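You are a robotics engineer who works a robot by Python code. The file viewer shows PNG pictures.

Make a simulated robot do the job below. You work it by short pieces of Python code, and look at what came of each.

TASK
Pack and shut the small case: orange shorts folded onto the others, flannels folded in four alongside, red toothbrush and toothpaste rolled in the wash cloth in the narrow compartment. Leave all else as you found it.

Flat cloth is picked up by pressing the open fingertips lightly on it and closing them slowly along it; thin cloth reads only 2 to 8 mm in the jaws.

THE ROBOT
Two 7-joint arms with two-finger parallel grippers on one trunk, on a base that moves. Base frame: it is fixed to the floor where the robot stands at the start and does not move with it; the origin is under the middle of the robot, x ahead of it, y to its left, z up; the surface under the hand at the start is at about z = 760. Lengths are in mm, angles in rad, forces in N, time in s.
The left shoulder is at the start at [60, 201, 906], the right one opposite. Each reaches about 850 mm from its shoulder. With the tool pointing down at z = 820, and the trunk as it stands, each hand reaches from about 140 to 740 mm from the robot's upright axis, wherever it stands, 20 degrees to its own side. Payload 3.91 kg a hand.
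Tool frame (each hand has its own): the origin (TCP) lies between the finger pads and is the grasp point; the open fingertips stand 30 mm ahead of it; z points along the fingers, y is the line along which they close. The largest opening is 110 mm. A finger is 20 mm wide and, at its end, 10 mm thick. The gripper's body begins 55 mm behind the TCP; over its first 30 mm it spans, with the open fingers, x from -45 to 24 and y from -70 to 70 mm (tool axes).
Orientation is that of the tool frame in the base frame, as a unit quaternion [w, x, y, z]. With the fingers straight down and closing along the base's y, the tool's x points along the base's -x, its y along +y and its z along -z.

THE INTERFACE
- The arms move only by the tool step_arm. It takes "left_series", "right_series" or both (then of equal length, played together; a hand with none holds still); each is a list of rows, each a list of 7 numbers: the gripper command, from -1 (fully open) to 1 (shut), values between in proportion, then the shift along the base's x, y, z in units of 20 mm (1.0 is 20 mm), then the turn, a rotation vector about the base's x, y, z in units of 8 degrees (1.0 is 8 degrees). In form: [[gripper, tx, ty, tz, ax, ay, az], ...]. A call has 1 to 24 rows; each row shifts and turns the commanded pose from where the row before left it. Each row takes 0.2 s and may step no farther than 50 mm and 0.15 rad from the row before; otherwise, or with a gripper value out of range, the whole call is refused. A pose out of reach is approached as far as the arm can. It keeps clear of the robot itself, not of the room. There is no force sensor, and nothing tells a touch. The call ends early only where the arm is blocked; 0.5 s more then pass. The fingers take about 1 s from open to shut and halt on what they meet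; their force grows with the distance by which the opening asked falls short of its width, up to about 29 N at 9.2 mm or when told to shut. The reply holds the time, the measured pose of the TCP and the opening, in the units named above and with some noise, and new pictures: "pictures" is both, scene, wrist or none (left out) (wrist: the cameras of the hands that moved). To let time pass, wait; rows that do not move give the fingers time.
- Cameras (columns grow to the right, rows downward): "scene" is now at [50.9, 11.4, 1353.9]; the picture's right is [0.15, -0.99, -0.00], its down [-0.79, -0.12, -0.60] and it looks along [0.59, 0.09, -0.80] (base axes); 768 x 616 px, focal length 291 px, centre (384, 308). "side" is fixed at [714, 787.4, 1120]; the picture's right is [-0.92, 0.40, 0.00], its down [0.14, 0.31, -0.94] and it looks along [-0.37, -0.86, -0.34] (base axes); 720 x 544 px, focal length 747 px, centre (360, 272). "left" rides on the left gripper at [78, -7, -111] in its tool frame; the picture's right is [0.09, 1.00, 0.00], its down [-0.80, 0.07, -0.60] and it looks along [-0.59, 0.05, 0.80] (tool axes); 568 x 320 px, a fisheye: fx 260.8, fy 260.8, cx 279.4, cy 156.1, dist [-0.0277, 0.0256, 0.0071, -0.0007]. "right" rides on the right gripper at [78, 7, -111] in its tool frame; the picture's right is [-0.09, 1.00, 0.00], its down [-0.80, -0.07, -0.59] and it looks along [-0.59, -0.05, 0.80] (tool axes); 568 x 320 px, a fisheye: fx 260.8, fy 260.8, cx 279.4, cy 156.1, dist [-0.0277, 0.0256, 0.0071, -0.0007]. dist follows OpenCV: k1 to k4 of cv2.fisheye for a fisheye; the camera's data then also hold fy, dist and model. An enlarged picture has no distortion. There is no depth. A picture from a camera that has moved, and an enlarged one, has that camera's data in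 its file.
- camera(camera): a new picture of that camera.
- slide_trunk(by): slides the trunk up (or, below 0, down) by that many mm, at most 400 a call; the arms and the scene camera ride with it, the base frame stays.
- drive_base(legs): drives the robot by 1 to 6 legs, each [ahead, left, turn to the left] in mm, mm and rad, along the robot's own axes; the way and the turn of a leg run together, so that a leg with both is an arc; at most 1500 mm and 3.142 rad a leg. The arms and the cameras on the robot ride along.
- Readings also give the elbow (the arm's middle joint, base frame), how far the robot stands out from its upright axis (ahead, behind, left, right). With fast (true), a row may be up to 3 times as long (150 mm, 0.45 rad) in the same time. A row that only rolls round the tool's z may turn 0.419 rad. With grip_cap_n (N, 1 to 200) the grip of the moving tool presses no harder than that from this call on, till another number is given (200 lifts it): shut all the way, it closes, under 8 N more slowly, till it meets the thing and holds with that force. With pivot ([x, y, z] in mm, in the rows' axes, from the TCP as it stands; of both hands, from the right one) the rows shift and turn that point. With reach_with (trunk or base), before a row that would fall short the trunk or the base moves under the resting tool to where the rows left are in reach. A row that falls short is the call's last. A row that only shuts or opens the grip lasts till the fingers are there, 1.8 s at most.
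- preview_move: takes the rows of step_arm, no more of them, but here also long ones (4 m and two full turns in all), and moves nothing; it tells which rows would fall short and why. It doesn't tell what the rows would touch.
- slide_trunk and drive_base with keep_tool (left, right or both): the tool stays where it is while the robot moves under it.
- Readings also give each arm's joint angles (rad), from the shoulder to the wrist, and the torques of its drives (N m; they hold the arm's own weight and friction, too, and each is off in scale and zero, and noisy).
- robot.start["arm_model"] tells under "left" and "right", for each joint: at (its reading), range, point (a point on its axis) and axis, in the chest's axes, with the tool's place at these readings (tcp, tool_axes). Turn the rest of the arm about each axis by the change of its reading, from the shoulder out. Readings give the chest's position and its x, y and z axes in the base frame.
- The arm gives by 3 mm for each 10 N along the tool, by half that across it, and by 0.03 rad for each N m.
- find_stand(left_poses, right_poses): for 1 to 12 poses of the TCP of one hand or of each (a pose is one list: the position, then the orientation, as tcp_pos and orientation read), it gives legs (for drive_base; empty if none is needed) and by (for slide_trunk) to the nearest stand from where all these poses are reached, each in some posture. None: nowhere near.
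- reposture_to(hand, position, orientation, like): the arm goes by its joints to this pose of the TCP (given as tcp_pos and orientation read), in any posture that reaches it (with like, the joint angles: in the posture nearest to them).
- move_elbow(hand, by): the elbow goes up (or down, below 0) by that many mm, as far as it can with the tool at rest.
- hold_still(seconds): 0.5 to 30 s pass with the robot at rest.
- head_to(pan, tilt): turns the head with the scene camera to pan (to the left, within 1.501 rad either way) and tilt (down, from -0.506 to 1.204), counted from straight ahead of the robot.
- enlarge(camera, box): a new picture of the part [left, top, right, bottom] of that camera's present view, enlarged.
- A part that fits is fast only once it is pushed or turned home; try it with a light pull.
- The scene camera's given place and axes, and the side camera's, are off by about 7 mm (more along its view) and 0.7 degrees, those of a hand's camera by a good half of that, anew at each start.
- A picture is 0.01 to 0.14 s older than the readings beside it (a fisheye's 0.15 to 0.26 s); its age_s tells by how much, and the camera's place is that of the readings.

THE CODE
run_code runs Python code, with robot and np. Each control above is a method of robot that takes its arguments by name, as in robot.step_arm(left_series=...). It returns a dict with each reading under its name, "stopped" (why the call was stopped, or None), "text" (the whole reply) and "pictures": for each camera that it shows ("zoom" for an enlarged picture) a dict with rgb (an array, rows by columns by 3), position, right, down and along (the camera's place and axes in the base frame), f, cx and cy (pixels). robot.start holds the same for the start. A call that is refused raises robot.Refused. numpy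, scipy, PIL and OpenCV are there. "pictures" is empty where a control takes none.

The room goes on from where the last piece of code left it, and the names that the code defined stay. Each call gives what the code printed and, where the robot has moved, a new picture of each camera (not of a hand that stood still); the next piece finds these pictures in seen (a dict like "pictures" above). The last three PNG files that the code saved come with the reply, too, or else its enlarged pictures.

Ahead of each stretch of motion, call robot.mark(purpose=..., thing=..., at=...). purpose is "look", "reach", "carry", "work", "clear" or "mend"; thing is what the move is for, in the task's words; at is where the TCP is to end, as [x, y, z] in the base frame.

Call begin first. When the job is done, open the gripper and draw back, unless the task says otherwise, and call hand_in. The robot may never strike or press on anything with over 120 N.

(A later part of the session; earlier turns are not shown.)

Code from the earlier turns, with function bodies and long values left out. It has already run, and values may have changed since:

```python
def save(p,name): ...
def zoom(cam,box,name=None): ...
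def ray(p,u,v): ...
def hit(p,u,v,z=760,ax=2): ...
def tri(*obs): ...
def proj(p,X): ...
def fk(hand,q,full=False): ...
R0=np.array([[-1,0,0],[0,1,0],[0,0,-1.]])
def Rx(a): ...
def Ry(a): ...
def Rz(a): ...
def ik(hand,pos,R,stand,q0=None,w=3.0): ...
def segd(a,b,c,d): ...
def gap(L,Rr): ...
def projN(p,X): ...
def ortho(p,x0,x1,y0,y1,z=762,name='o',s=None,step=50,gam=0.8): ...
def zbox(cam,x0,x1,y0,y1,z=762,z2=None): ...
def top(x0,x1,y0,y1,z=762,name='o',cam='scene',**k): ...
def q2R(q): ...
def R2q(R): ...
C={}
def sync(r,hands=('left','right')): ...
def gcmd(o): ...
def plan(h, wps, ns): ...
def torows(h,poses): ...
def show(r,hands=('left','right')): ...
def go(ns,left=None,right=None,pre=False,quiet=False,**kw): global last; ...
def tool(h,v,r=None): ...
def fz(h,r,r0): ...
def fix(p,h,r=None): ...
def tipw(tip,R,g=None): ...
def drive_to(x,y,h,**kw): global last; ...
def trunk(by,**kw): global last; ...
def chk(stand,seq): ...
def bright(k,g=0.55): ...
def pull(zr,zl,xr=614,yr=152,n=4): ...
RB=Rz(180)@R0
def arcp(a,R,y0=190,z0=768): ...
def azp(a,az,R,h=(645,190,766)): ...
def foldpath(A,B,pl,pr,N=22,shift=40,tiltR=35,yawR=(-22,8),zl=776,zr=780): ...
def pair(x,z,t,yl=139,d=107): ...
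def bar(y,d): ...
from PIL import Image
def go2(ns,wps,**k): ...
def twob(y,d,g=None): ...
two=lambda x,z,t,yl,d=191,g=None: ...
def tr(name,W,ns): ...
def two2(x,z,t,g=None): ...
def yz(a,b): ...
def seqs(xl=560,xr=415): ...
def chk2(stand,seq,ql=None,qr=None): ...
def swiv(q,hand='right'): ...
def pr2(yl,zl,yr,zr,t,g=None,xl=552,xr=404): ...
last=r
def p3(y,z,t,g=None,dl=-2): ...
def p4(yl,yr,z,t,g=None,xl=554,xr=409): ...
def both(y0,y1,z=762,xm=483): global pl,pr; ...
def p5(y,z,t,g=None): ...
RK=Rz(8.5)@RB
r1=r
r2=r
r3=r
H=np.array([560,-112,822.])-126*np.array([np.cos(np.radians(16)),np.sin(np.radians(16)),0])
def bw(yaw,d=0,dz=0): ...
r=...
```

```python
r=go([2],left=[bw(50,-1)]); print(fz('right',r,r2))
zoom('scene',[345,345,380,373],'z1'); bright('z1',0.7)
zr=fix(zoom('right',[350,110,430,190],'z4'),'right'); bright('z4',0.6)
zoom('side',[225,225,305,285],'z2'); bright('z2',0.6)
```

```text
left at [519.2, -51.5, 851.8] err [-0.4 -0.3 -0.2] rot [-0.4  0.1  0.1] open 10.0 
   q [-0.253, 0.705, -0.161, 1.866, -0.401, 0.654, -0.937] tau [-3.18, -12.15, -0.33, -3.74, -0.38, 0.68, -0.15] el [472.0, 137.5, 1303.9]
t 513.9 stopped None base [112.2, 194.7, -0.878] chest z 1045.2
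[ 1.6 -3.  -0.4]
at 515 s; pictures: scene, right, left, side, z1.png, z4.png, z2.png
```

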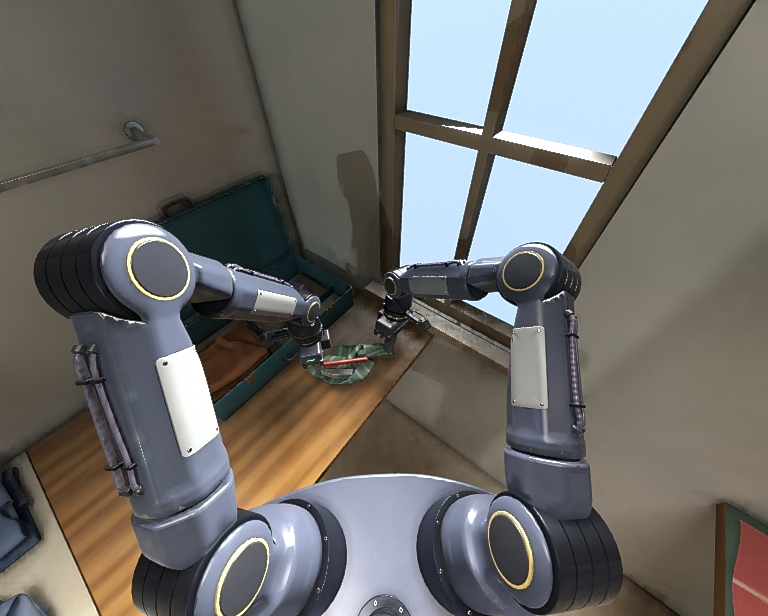

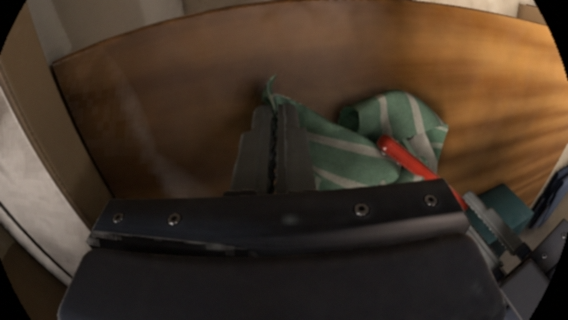

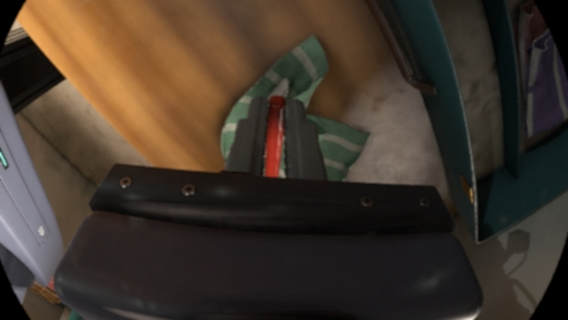

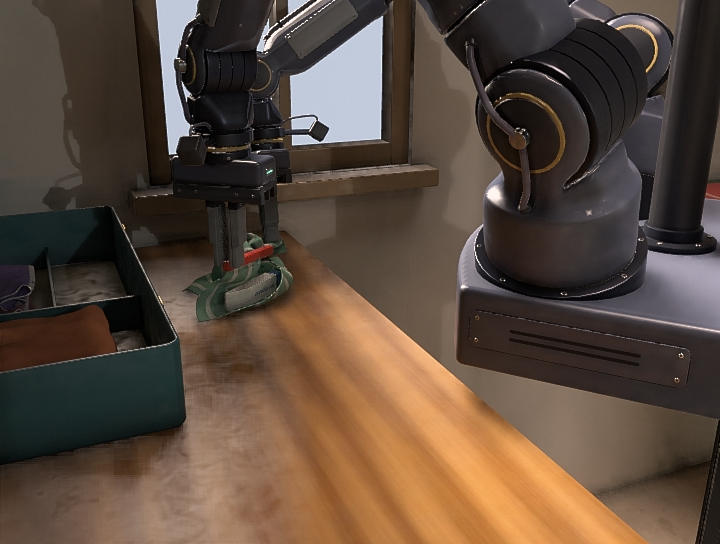

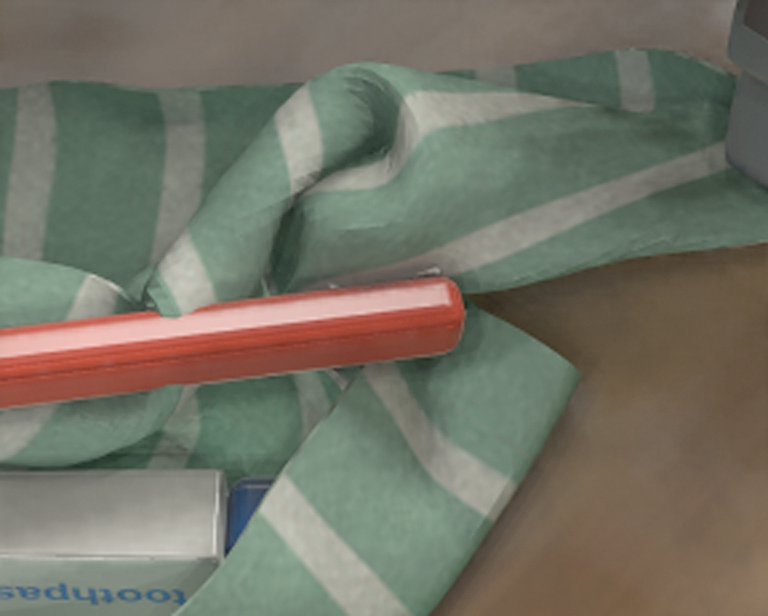

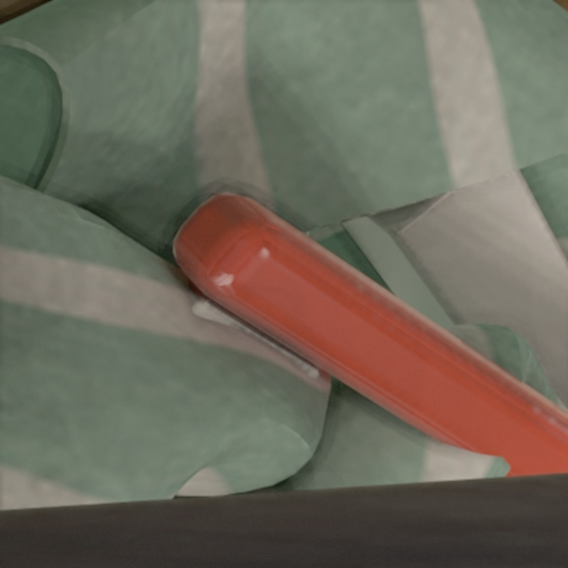

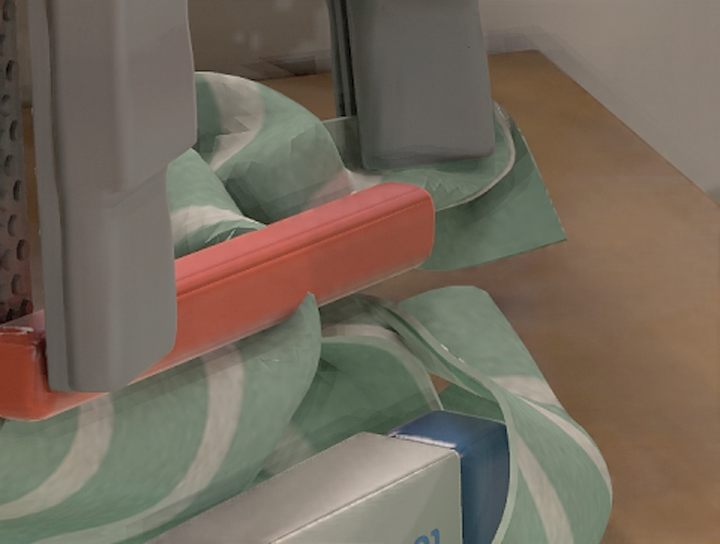

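```python
r=go([3],left=[bw(66,2)],right=[tipw((416,-220,808),Rx(12)@R0)],quiet=True)
r_ref=None; fmax=0
def tens(r):
    return fz('right',r,r2)
print(np.round(tens(r),1))
for d in range(8,50,5):
    r=go([2],left=[bw(68,d)],quiet=True); f=tens(r); F=np.linalg.norm(f[:2])
    print(d,np.round(f,1),round(F,1),r['left_opening'],r['right_opening'],np.round(np.array(r['left_tcp_pos'])-C['left'][0],1))
    if F>38 or (fmax>10 and F<0.5*fmax) or r['left_opening']<5 or r['right_opening']<0.8: break
    fmax=max(fmax,F)
zoom('scene',[300,305,410,393],'z1'); bright('z1',0.8)
zr=fix(zoom('right',[330,90,470,200],'z4'),'right'); bright('z4',0.6)
```

```text
[ 2.6 -1.1 -1.2]
8 [ 3.4 -3.9 -1.5] 5.2 10.0 1.8 [-1.2 -2.3  0.9]
13 [ 1.7 -0.1 -0.5] 1.7 10.0 1.8 [-1.  -0.6 -0.1]
18 [ 0.7  0.7 -1.3] 1.0 10.0 1.8 [0.9 0.2 0. ]
23 [ 0.8  0.1 -0.6] 0.9 10.0 1.8 [ 0.3 -0.1  1. ]
28 [ 1.6 -1.2 -1.8] 2.0 10.0 1.8 [-1.2 -0.6  0.9]
33 [ 2.2 -1.8 -1.6] 2.8 10.0 1.8 [ 0.7 -1.6  1.1]
38 [ 2.7 -2.  -1.7] 3.4 10.0 1.8 [ 0.3 -2.   0.3]
43 [ 4.7 -4.8 -2.5] 6.7 10.0 1.8 [ 0.3 -3.1  0.8]
48 [ 3.6 -5.  -1.2] 6.1 10.0 1.8 [ 0.7 -2.   0.9]
at 529 s; pictures: scene, right, left, side, z1.png, z4.png
```

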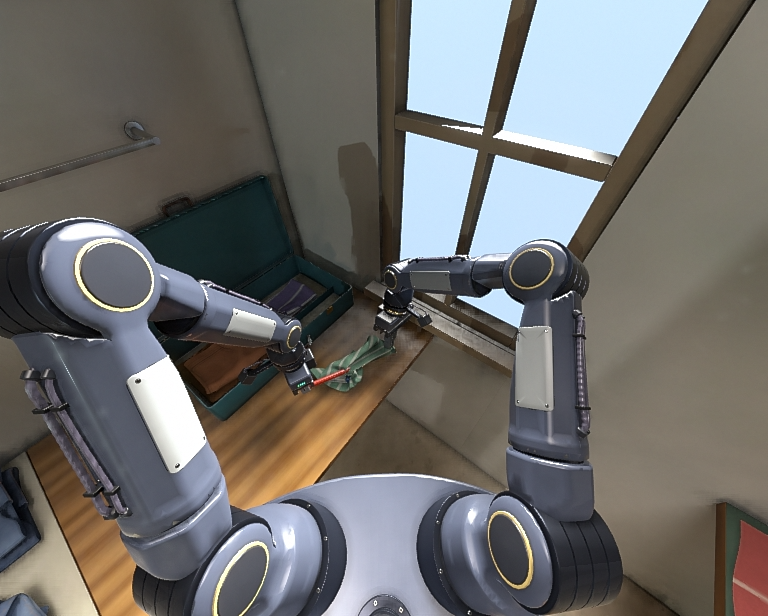

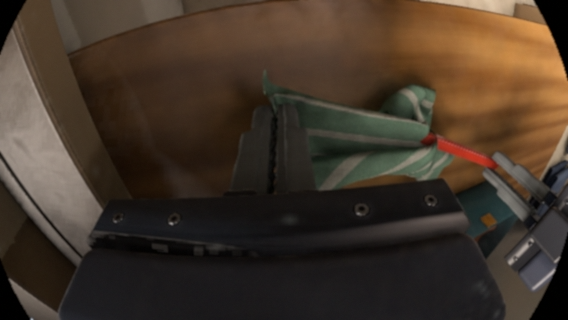

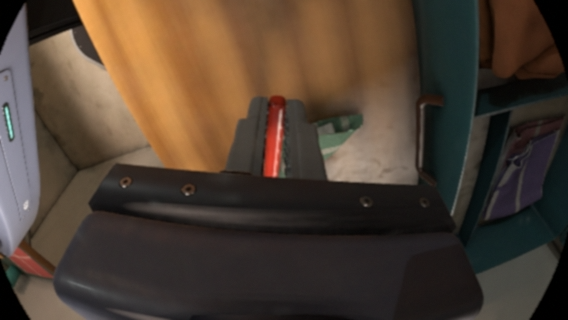

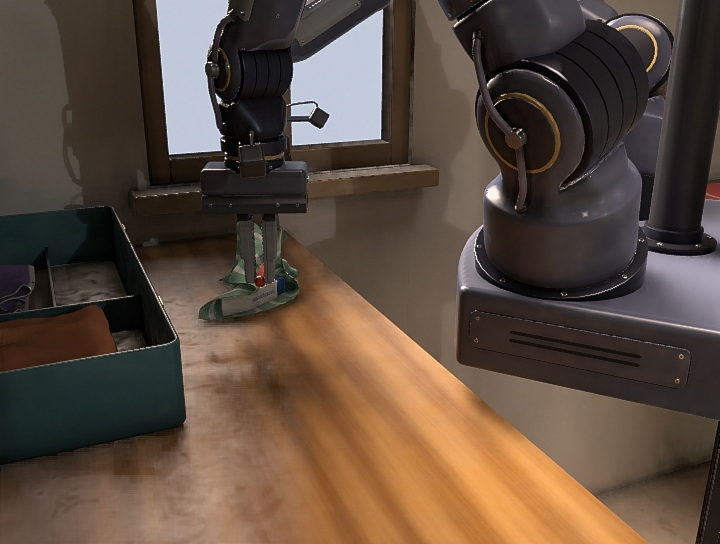

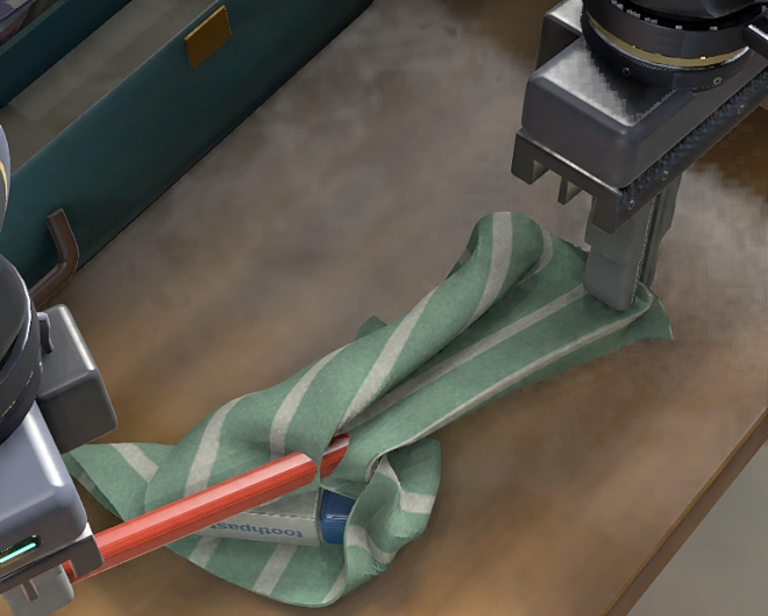

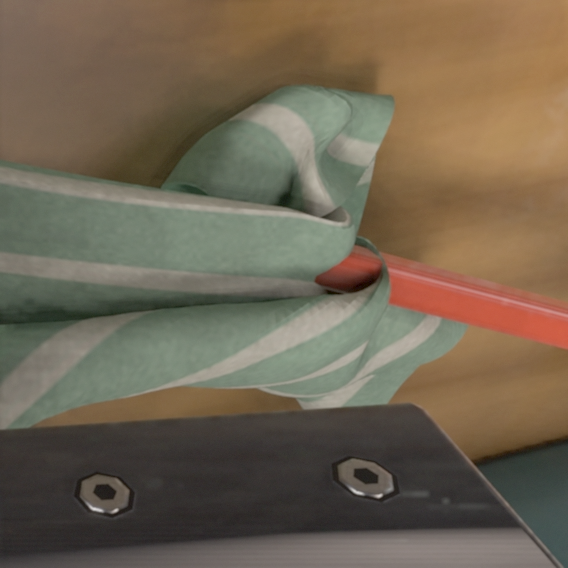

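```python
fmax=0
for d in range(56,105,8):
    r=go([2],left=[bw(70,d)],quiet=True); f=tens(r); F=np.linalg.norm(f[:2])
    print(d,np.round(f,1),round(F,1),r['left_opening'],r['right_opening'],np.round(np.array(r['left_tcp_pos'])-C['left'][0],1))
    if F>32 or (fmax>14 and F<0.3*fmax) or r['left_opening']<5 or r['right_opening']<0.8: break
    fmax=max(fmax,F)
zoom('scene',[290,315,410,411],'z1'); bright('z1',0.8)
zr=fix(zoom('right',[330,70,510,220],'z4'),'right'); bright('z4',0.6)
zoom('side',[150,200,350,350],'z2'); bright('z2',0.7)
```

```text
56 [ 2.5 -3.6 -0. ] 4.4 10.0 1.8 [-1.3 -0.7  0.8]
64 [ 1.1 -0.7 -0.1] 1.3 10.0 1.8 [ 0.7 -0.1  1.4]
72 [ 1.9 -1.  -1.2] 2.1 10.0 1.8 [ 0.5 -0.2  0.1]
80 [ 3.2 -2.1 -1.9] 3.9 10.0 1.8 [-0.7 -1.   1.2]
88 [ 3.2 -4.1 -1.2] 5.2 10.0 1.8 [-0.8 -3.3 -0.2]
96 [ 2.1 -1.4 -0.9] 2.5 10.0 1.8 [ 1.  -0.6  1.1]
104 [ 3.4 -2.1 -2. ] 4.0 10.0 1.8 [-0.4 -0.5 -0.4]
at 539 s; pictures: scene, left, side, z1.png, z4.png, z2.png
```

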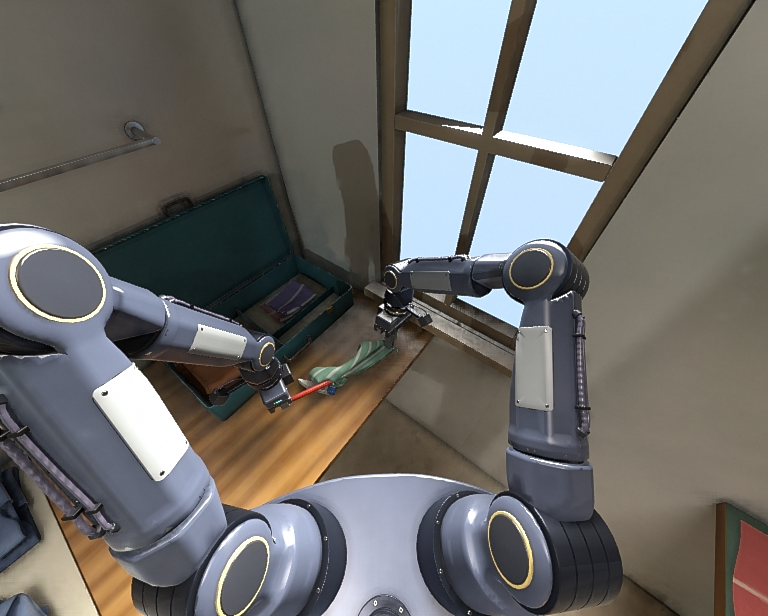

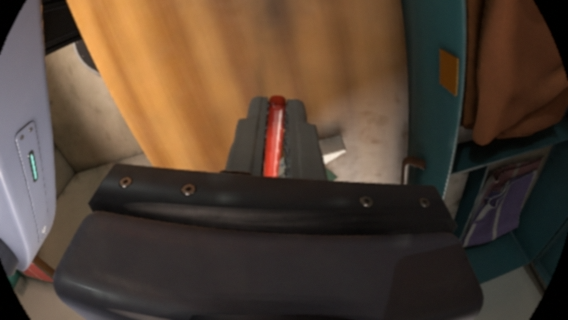

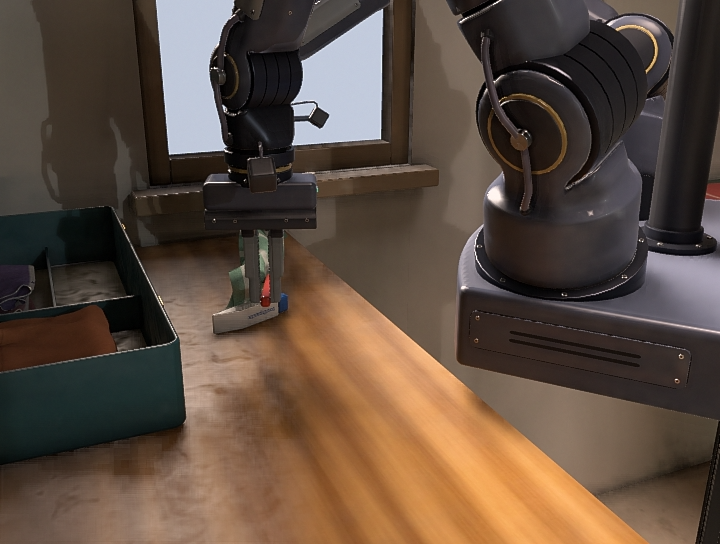

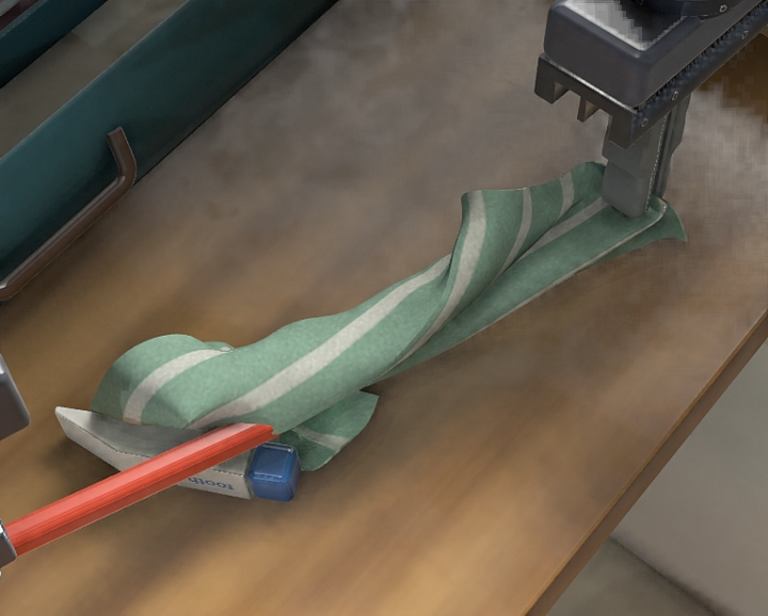

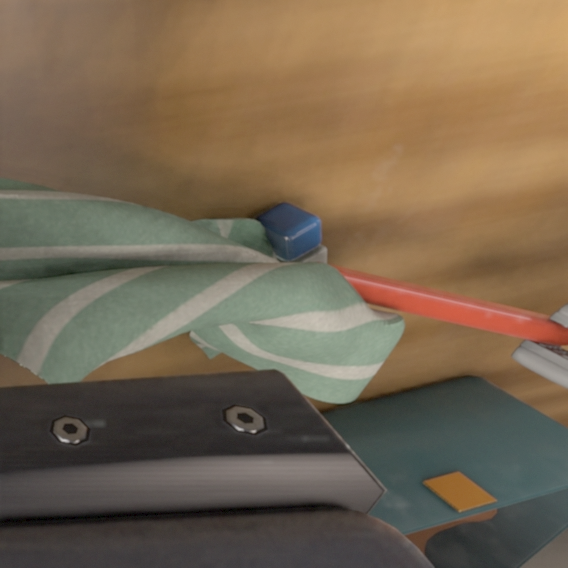

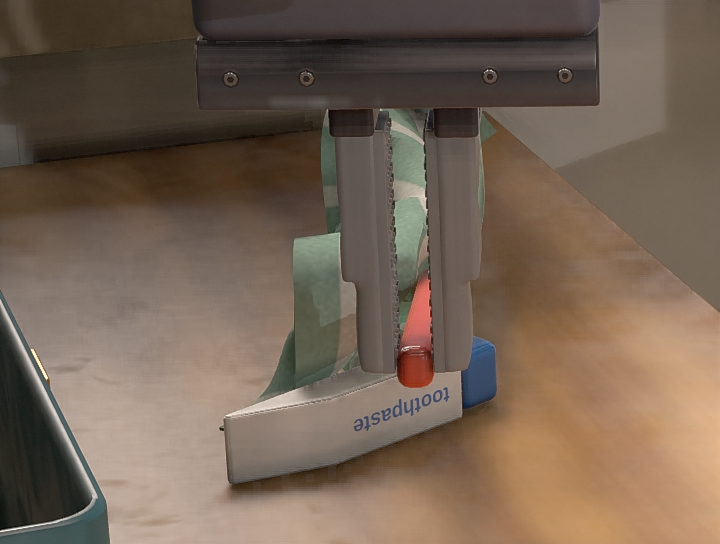

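```python
def bw2(d): 
    p,R,g=bw(70,104); return (p+(d-104)*np.array([0.42,0.91,0]),R,g)
fmax=0
for d in range(114,170,10):
    r=go([2],left=[bw2(d)],quiet=True); f=tens(r); F=np.linalg.norm(f[:2])
    print(d,np.round(f,1),round(F,1),r['left_opening'],r['right_opening'],np.round(np.array(r['left_tcp_pos'])-C['left'][0],1))
    if F>30 or (fmax>14 and F<0.3*fmax) or r['left_opening']<5 or r['right_opening']<0.8: break
    fmax=max(fmax,F)
zoom('scene',[270,320,410,432],'z1'); bright('z1',0.8)
zr=fix(zoom('right',[350,70,540,230],'z4'),'right'); bright('z4',0.6)
zoom('side',[150,200,350,350],'z2'); bright('z2',0.7)
```

```text
114 [ 0.8  0.9 -1.2] 1.2 10.0 1.8 [-0.1 -1.1  2. ]
124 [ 1.2 -0.  -1.7] 1.2 10.0 1.8 [-0.2 -0.  -0.3]
134 [ 2.4 -1.3 -1.5] 2.7 10.0 1.8 [ 0.  -1.  -0.5]
144 [ 2.4 -1.2 -1.1] 2.7 10.0 1.8 [-0.5 -2.5  0.5]
154 [ 2.3 -2.  -0.6] 3.1 10.0 1.8 [-0.8 -1.1 -0.2]
164 [ 1.1  0.6 -2.2] 1.3 10.0 1.8 [-0.2 -1.6 -0.2]
at 548 s; pictures: scene, left, side, z1.png, z4.png, z2.png
```

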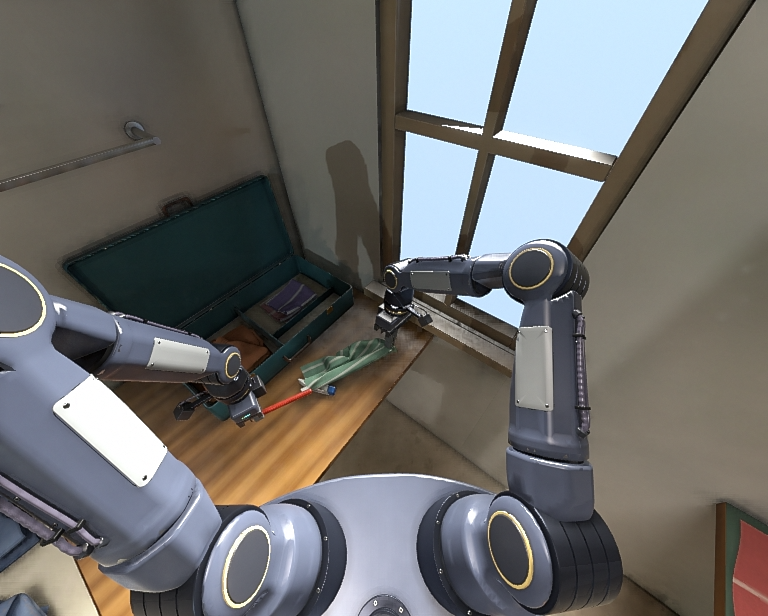

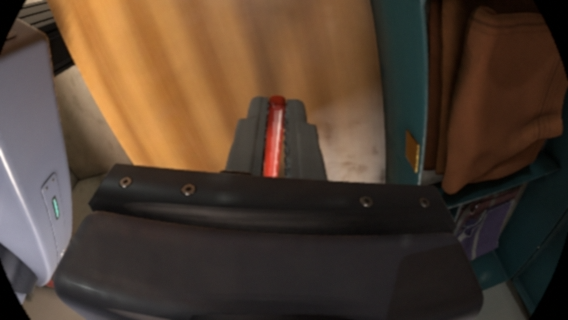

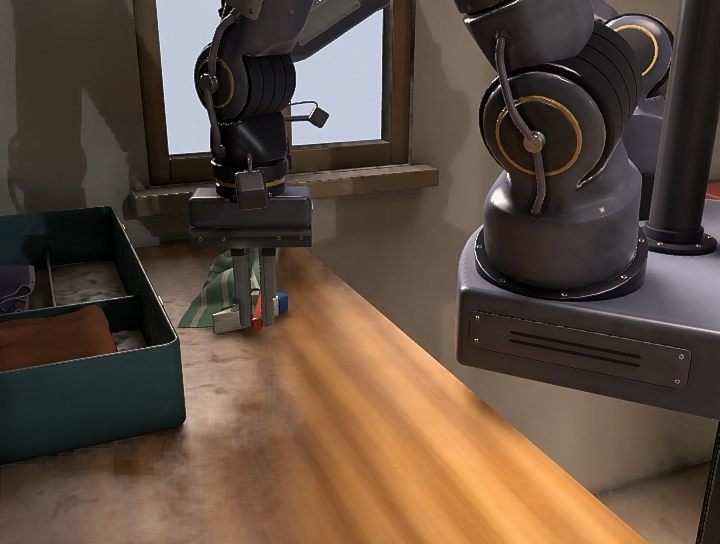

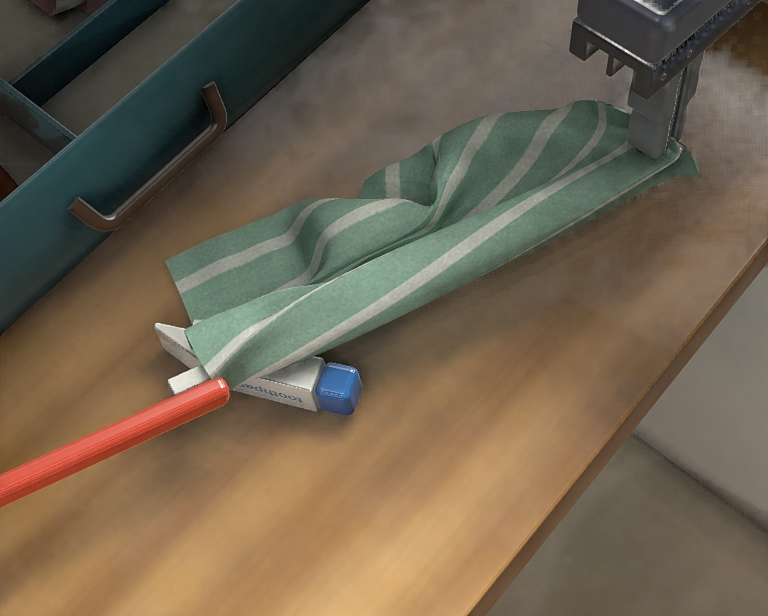

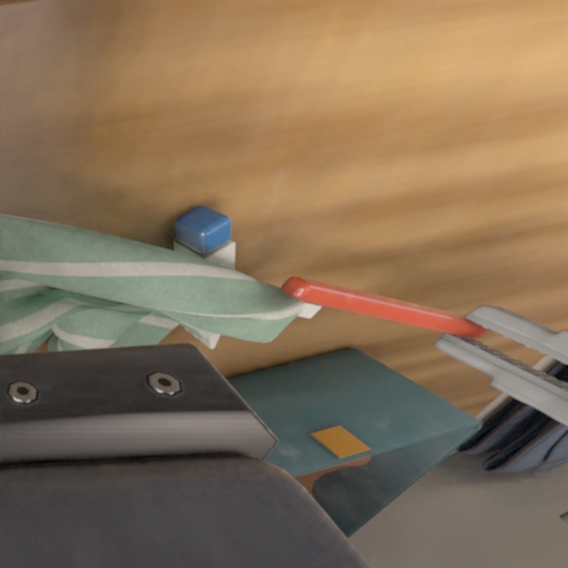

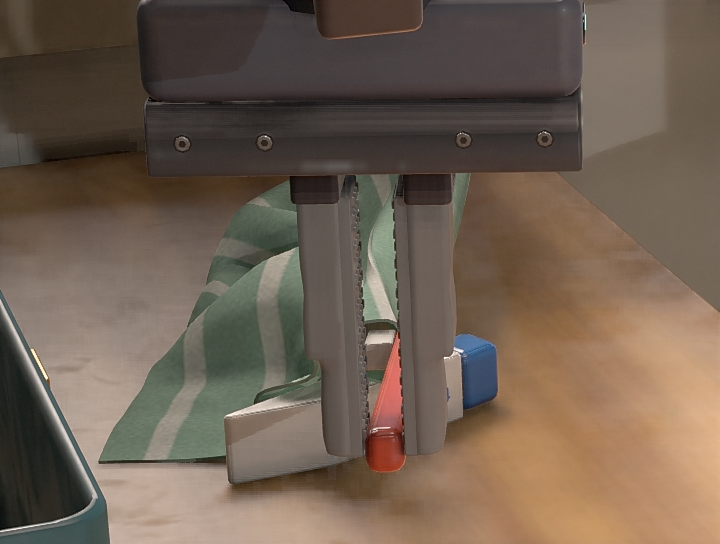

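```python
p,R,g=bw2(190)
r=go([4],left=[(p,R,g)]); print(tens(r))
zoom('scene',[250,320,410,448],'z1'); bright('z1',0.8)
```

```text
left at [546.2, 150.1, 852.2] err [-1.   0.3  0.2] rot [-0.1  0.1 -0. ] open 10.0 
   q [0.014, 0.353, -0.382, 2.29, -0.476, 0.433, -0.988] tau [-1.86, -7.2, 0.18, -3.21, -0.01, -0.01, -0.11] el [466.6, 256.9, 1340.3]
t 549.4 stopped None base [112.2, 194.7, -0.878] chest z 1043.6
[ 0.7  1.  -1.1]
at 549 s; pictures: scene, left, side, z1.png
```

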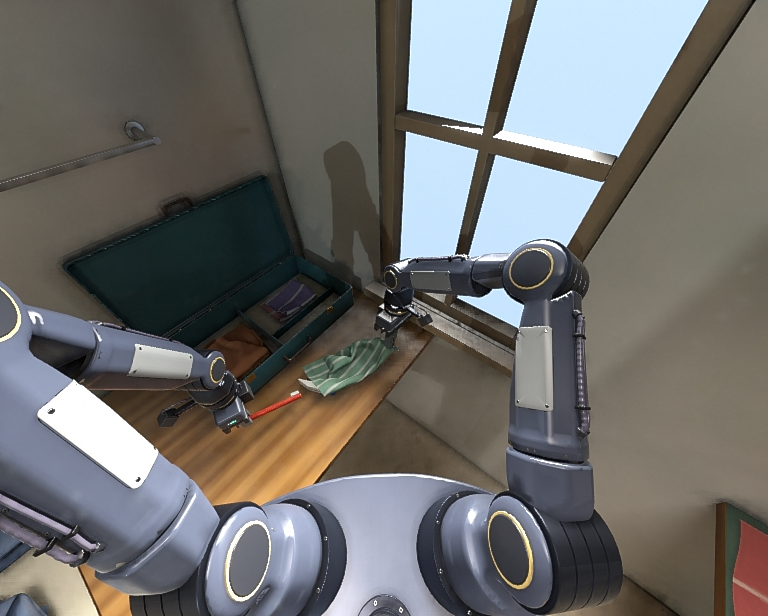

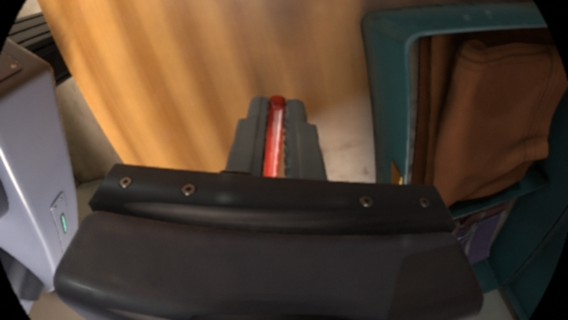

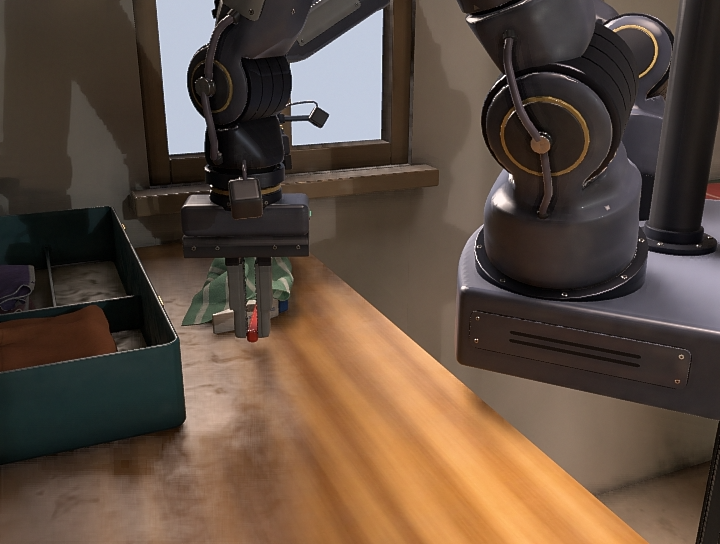

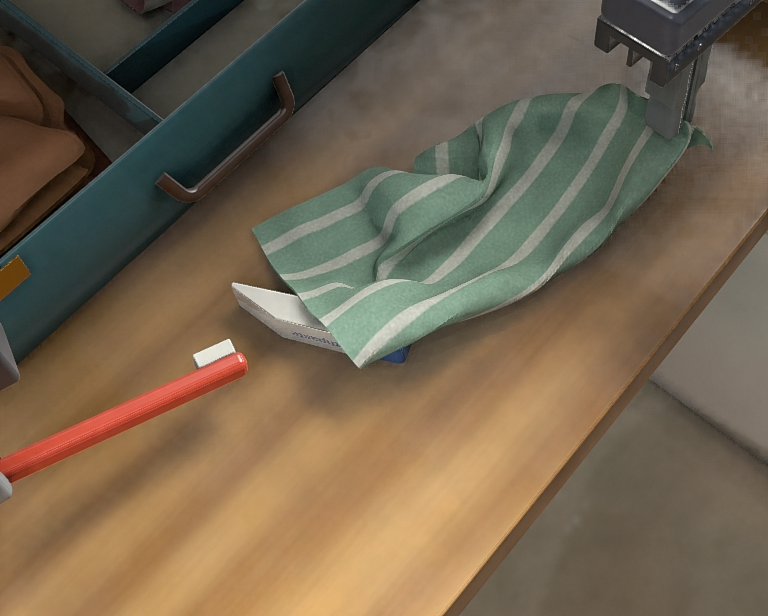

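```python
robot.mark(purpose='mend',thing='red toothbrush',at=[531,105,808])
Lw=[tipw((545,128,815),Rz(35)@RB),tipw((531,105,782),RB)]
Rw=[tipw((395,-240,812),Rx(6)@Rz(-8)@R0),tipw((352,-252,785),Rz(-15)@R0)]
go([5,6],left=Lw,right=Rw,pre=True)
r=go([5,6],left=Lw,right=Rw); r1=r; print(r['stands out'])
zoom('scene',[270,310,430,438],'z1'); bright('z1',0.8)
zoom('side',[200,270,380,406],'z2'); bright('z2',0.7)
```

```text
left max step 9.0 mm 0.122 rad
right max step 11.2 mm 0.035 rad
every row is in reach
left at [531.0, 104.3, 812.9] err [ 0.  -0.7  0.9] rot [-0.1  0.5  0.5] open 10.0 
   q [0.136, 0.543, -0.119, 2.244, -0.794, 0.389, -1.749] tau [-3.29, -9.77, 0.22, -1.72, -0.25, 0.1, -0.11] el [508.4, 221.9, 1309.1]
right at [350.9, -252.9, 815.9] err [-1.1 -0.9  0.9] rot [ 0.  -0.   0.3] open 1.8 
   q [-0.072, 0.922, 0.168, 1.644, -0.709, 0.782, 0.12] tau [-4.91, -15.19, 2.94, -3.28, 0.09, 0.16, -0.05] el [133.1, -220.1, 1240.6]
t 552.2 stopped None base [112.2, 194.7, -0.878] chest z 1043.6
[551.0, 287.0, 390.0, 321.0]
at 552 s; pictures: scene, right, left, side, z1.png, z2.png
```

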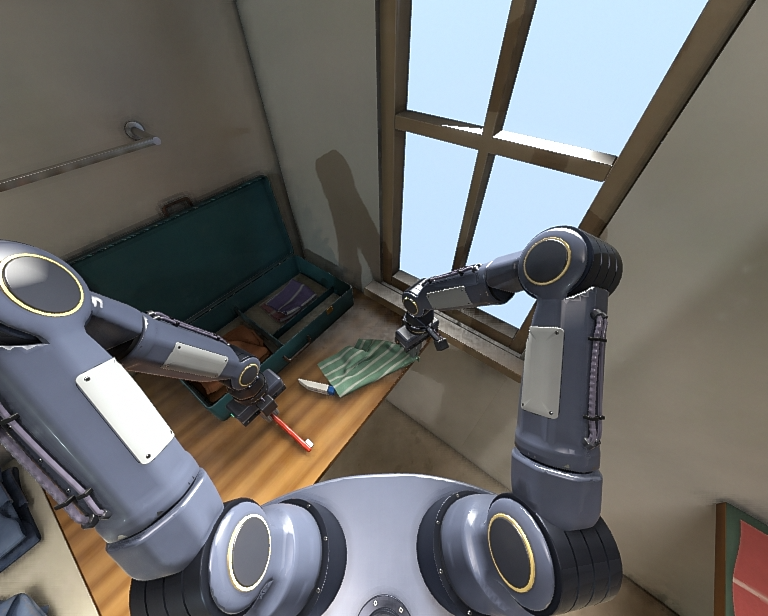

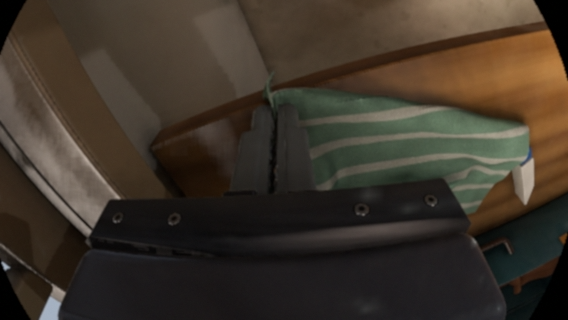

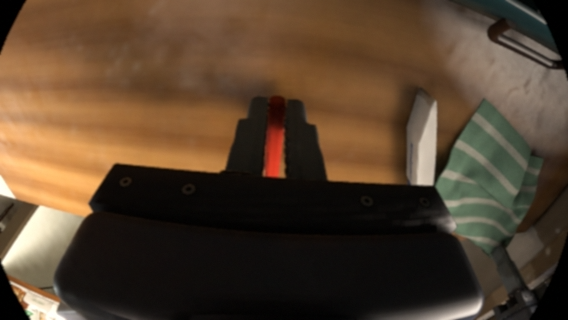

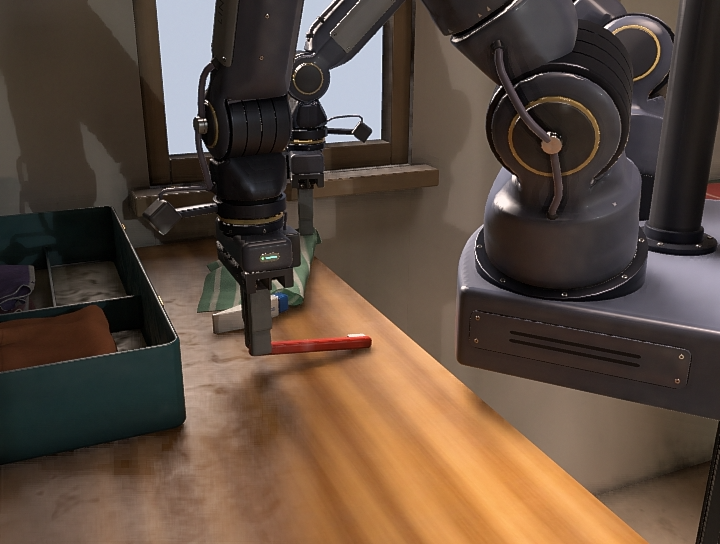

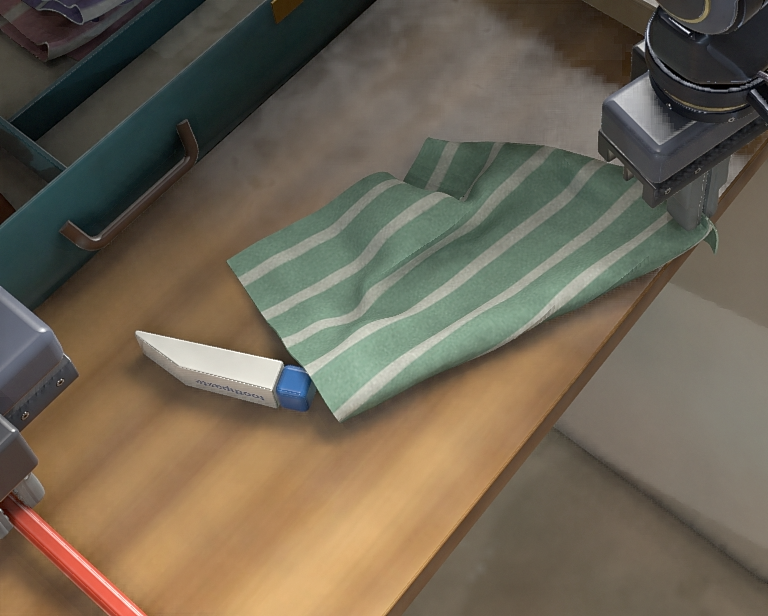

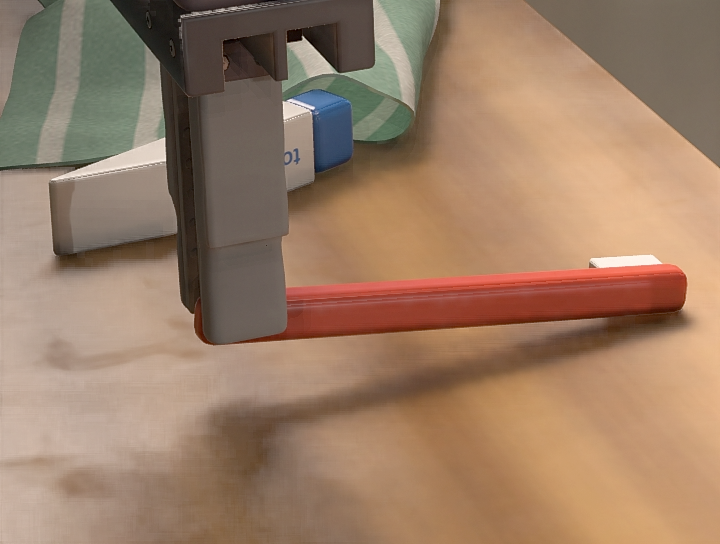

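```python
import inspect
r=robot.camera(camera='scene'); Image.fromarray(r['pictures']['scene']['rgb']).save('a0.png')
top(330,650,-330,170,762,'a1',step=20)
zoom('side',[150,200,400,390],'a2')
```

```text
a1 px->mm: x=650-row/2.000, y=170-col/2.000
at 552 s; pictures: a0.png, a1.png, a2.png
```

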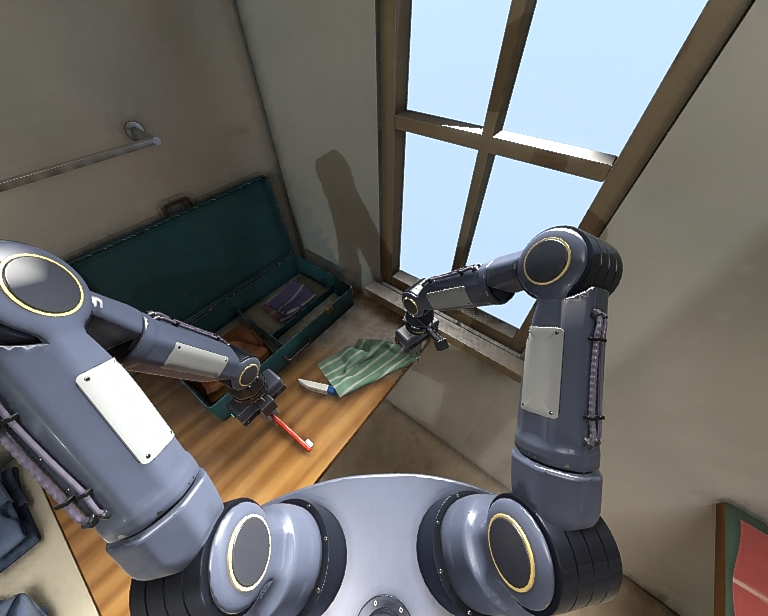

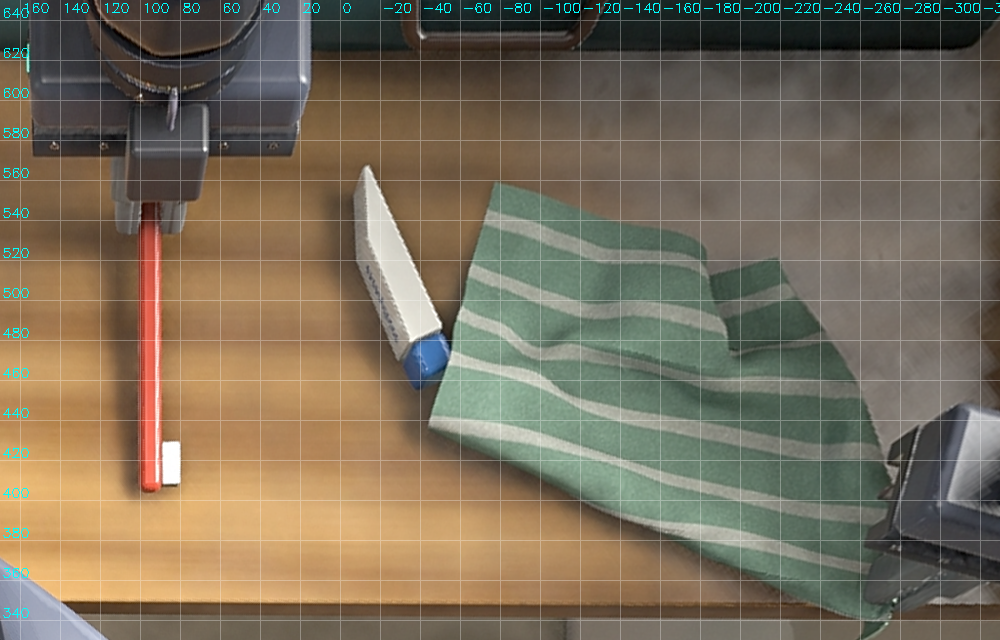

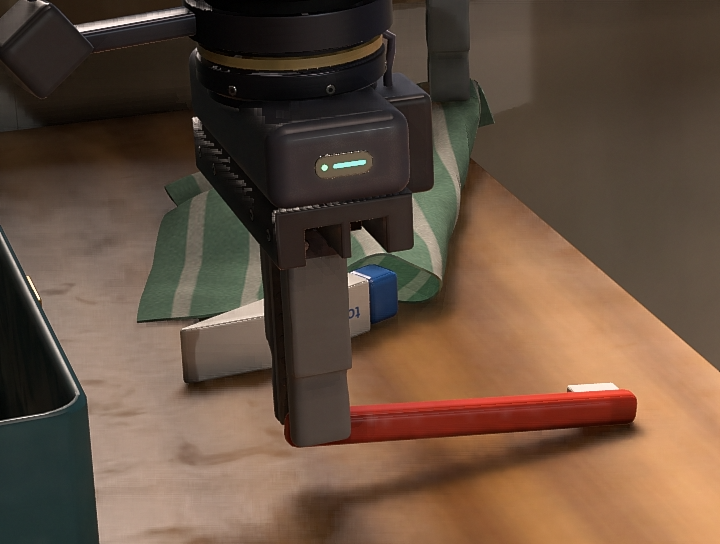

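```python
for uv in [(292,446),(355,441),(632,423),(632,396),(355,413)]: print(uv,hit('a2',*uv,109.5,1))
for uv in [(186,382),(265,364),(372,332),(396,318)]: print('tube bottom',uv,hit('a2',*uv,760))
pl=fix(robot.camera(camera='left')['pictures']['left'],'left'); Image.fromarray(pl['rgb']).save('a3.png')
ortho(pl,380,600,-110,130,772,'a4',step=10,s=4)
top(420,600,-90,40,784,'a5',step=10)
print(last['left_tcp_pos'])
```

```text
(292, 446) [542.9 109.5 776.8]
(355, 441) [519.6 109.5 774.2]
(632, 423) [409.5 109.5 760.3]
(632, 396) [409.6 109.5 771.7]
(355, 413) [519.1 109.5 785.3]
tube bottom (186, 382) [558.    3.8 760. ]
tube bottom (265, 364) [524.4  -0.7 760. ]
tube bottom (372, 332) [474.4 -14.9 760. ]
tube bottom (396, 318) [460.3 -25.3 760. ]
a4 px->mm: x=600-row/4.000, y=130-col/4.000
a5 px->mm: x=600-row/5.000, y=40-col/5.000
[531.0, 104.3, 812.9]
at 552 s; pictures: a3.png, a4.png, a5.png
```

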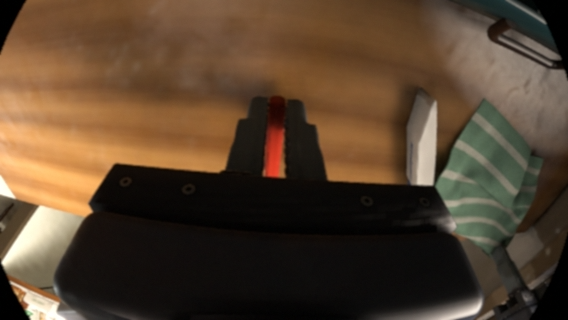

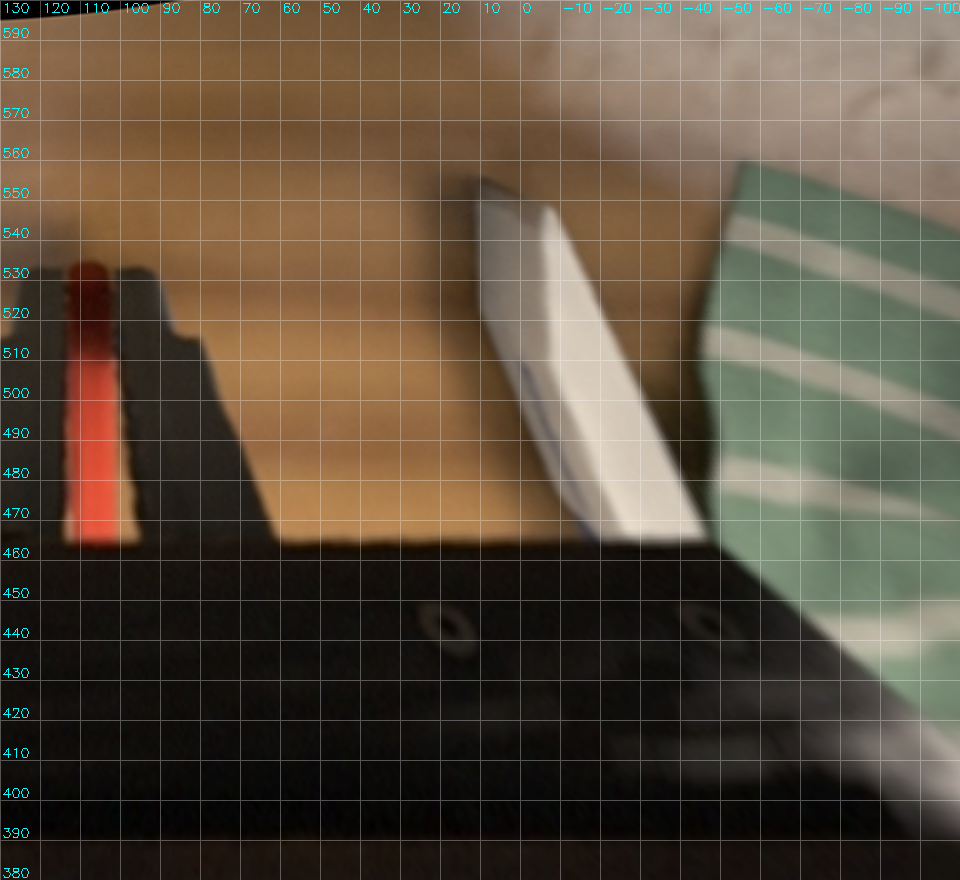

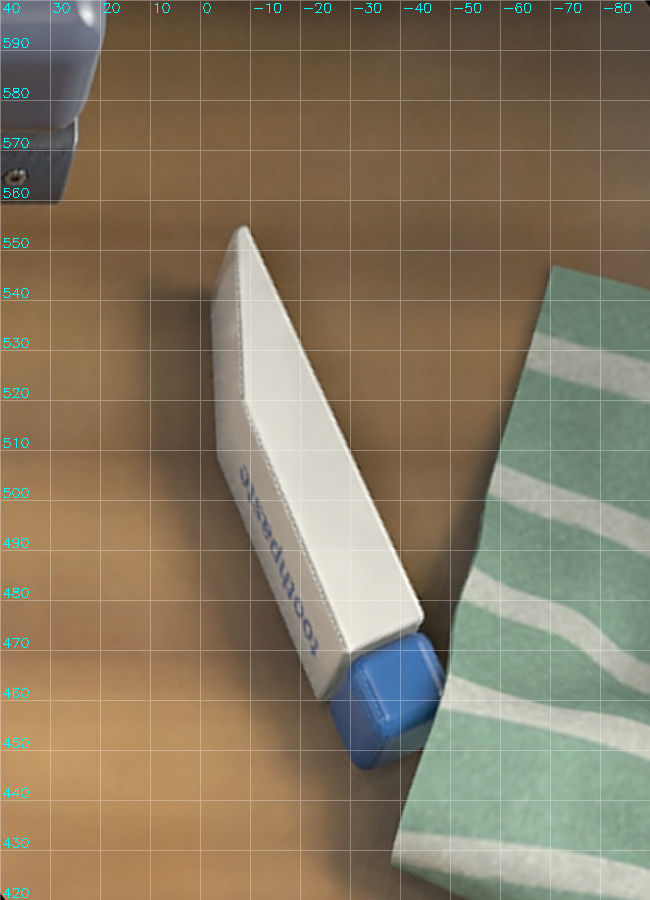

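```python
Rt=Rz(24.5)@RB
robot.mark(purpose='mend',thing='red toothbrush',at=[531,105,792])
go([4],left=[tipw((531,105,762.5),Ry(7)@RB,0)],quiet=True)
go([2],left=[tipw((531,105,762.5),Ry(7)@RB,30)],quiet=True)
robot.mark(purpose='mend',thing='toothpaste',at=[500.6,-17,794])
r=go([3,4,3],left=[tipw((529,103,797),Ry(4)@Rz(3)@RB,30),tipw((508,15,806),Rz(19)@RB,30),tipw((500.6,-17,792),Rt,30)])
pl=fix(robot.camera(camera='left')['pictures']['left'],'left')
ortho(pl,440,600,-90,60,784,'a4',step=10,s=5)
top(380,600,-90,140,772,'a5',step=10)
zoom('side',[150,200,400,390],'a2')
```

```text
left at [500.6, -16.7, 823.1] err [0.  0.3 1.1] rot [0.  0.  0.2] open 29.9 
   q [-0.182, 0.714, -0.11, 2.007, -0.572, 0.527, -1.227] tau [-4.55, -11.12, 1.34, -3.38, 0.02, -0.07, -0.01] el [488.6, 141.5, 1295.5]
t 557.5 stopped None base [112.2, 194.7, -0.878] chest z 1043.8
a4 px->mm: x=600-row/5.000, y=60-col/5.000
a5 px->mm: x=600-row/4.091, y=140-col/4.091
at 558 s; pictures: scene, left, side, a4.png, a5.png, a2.png
```

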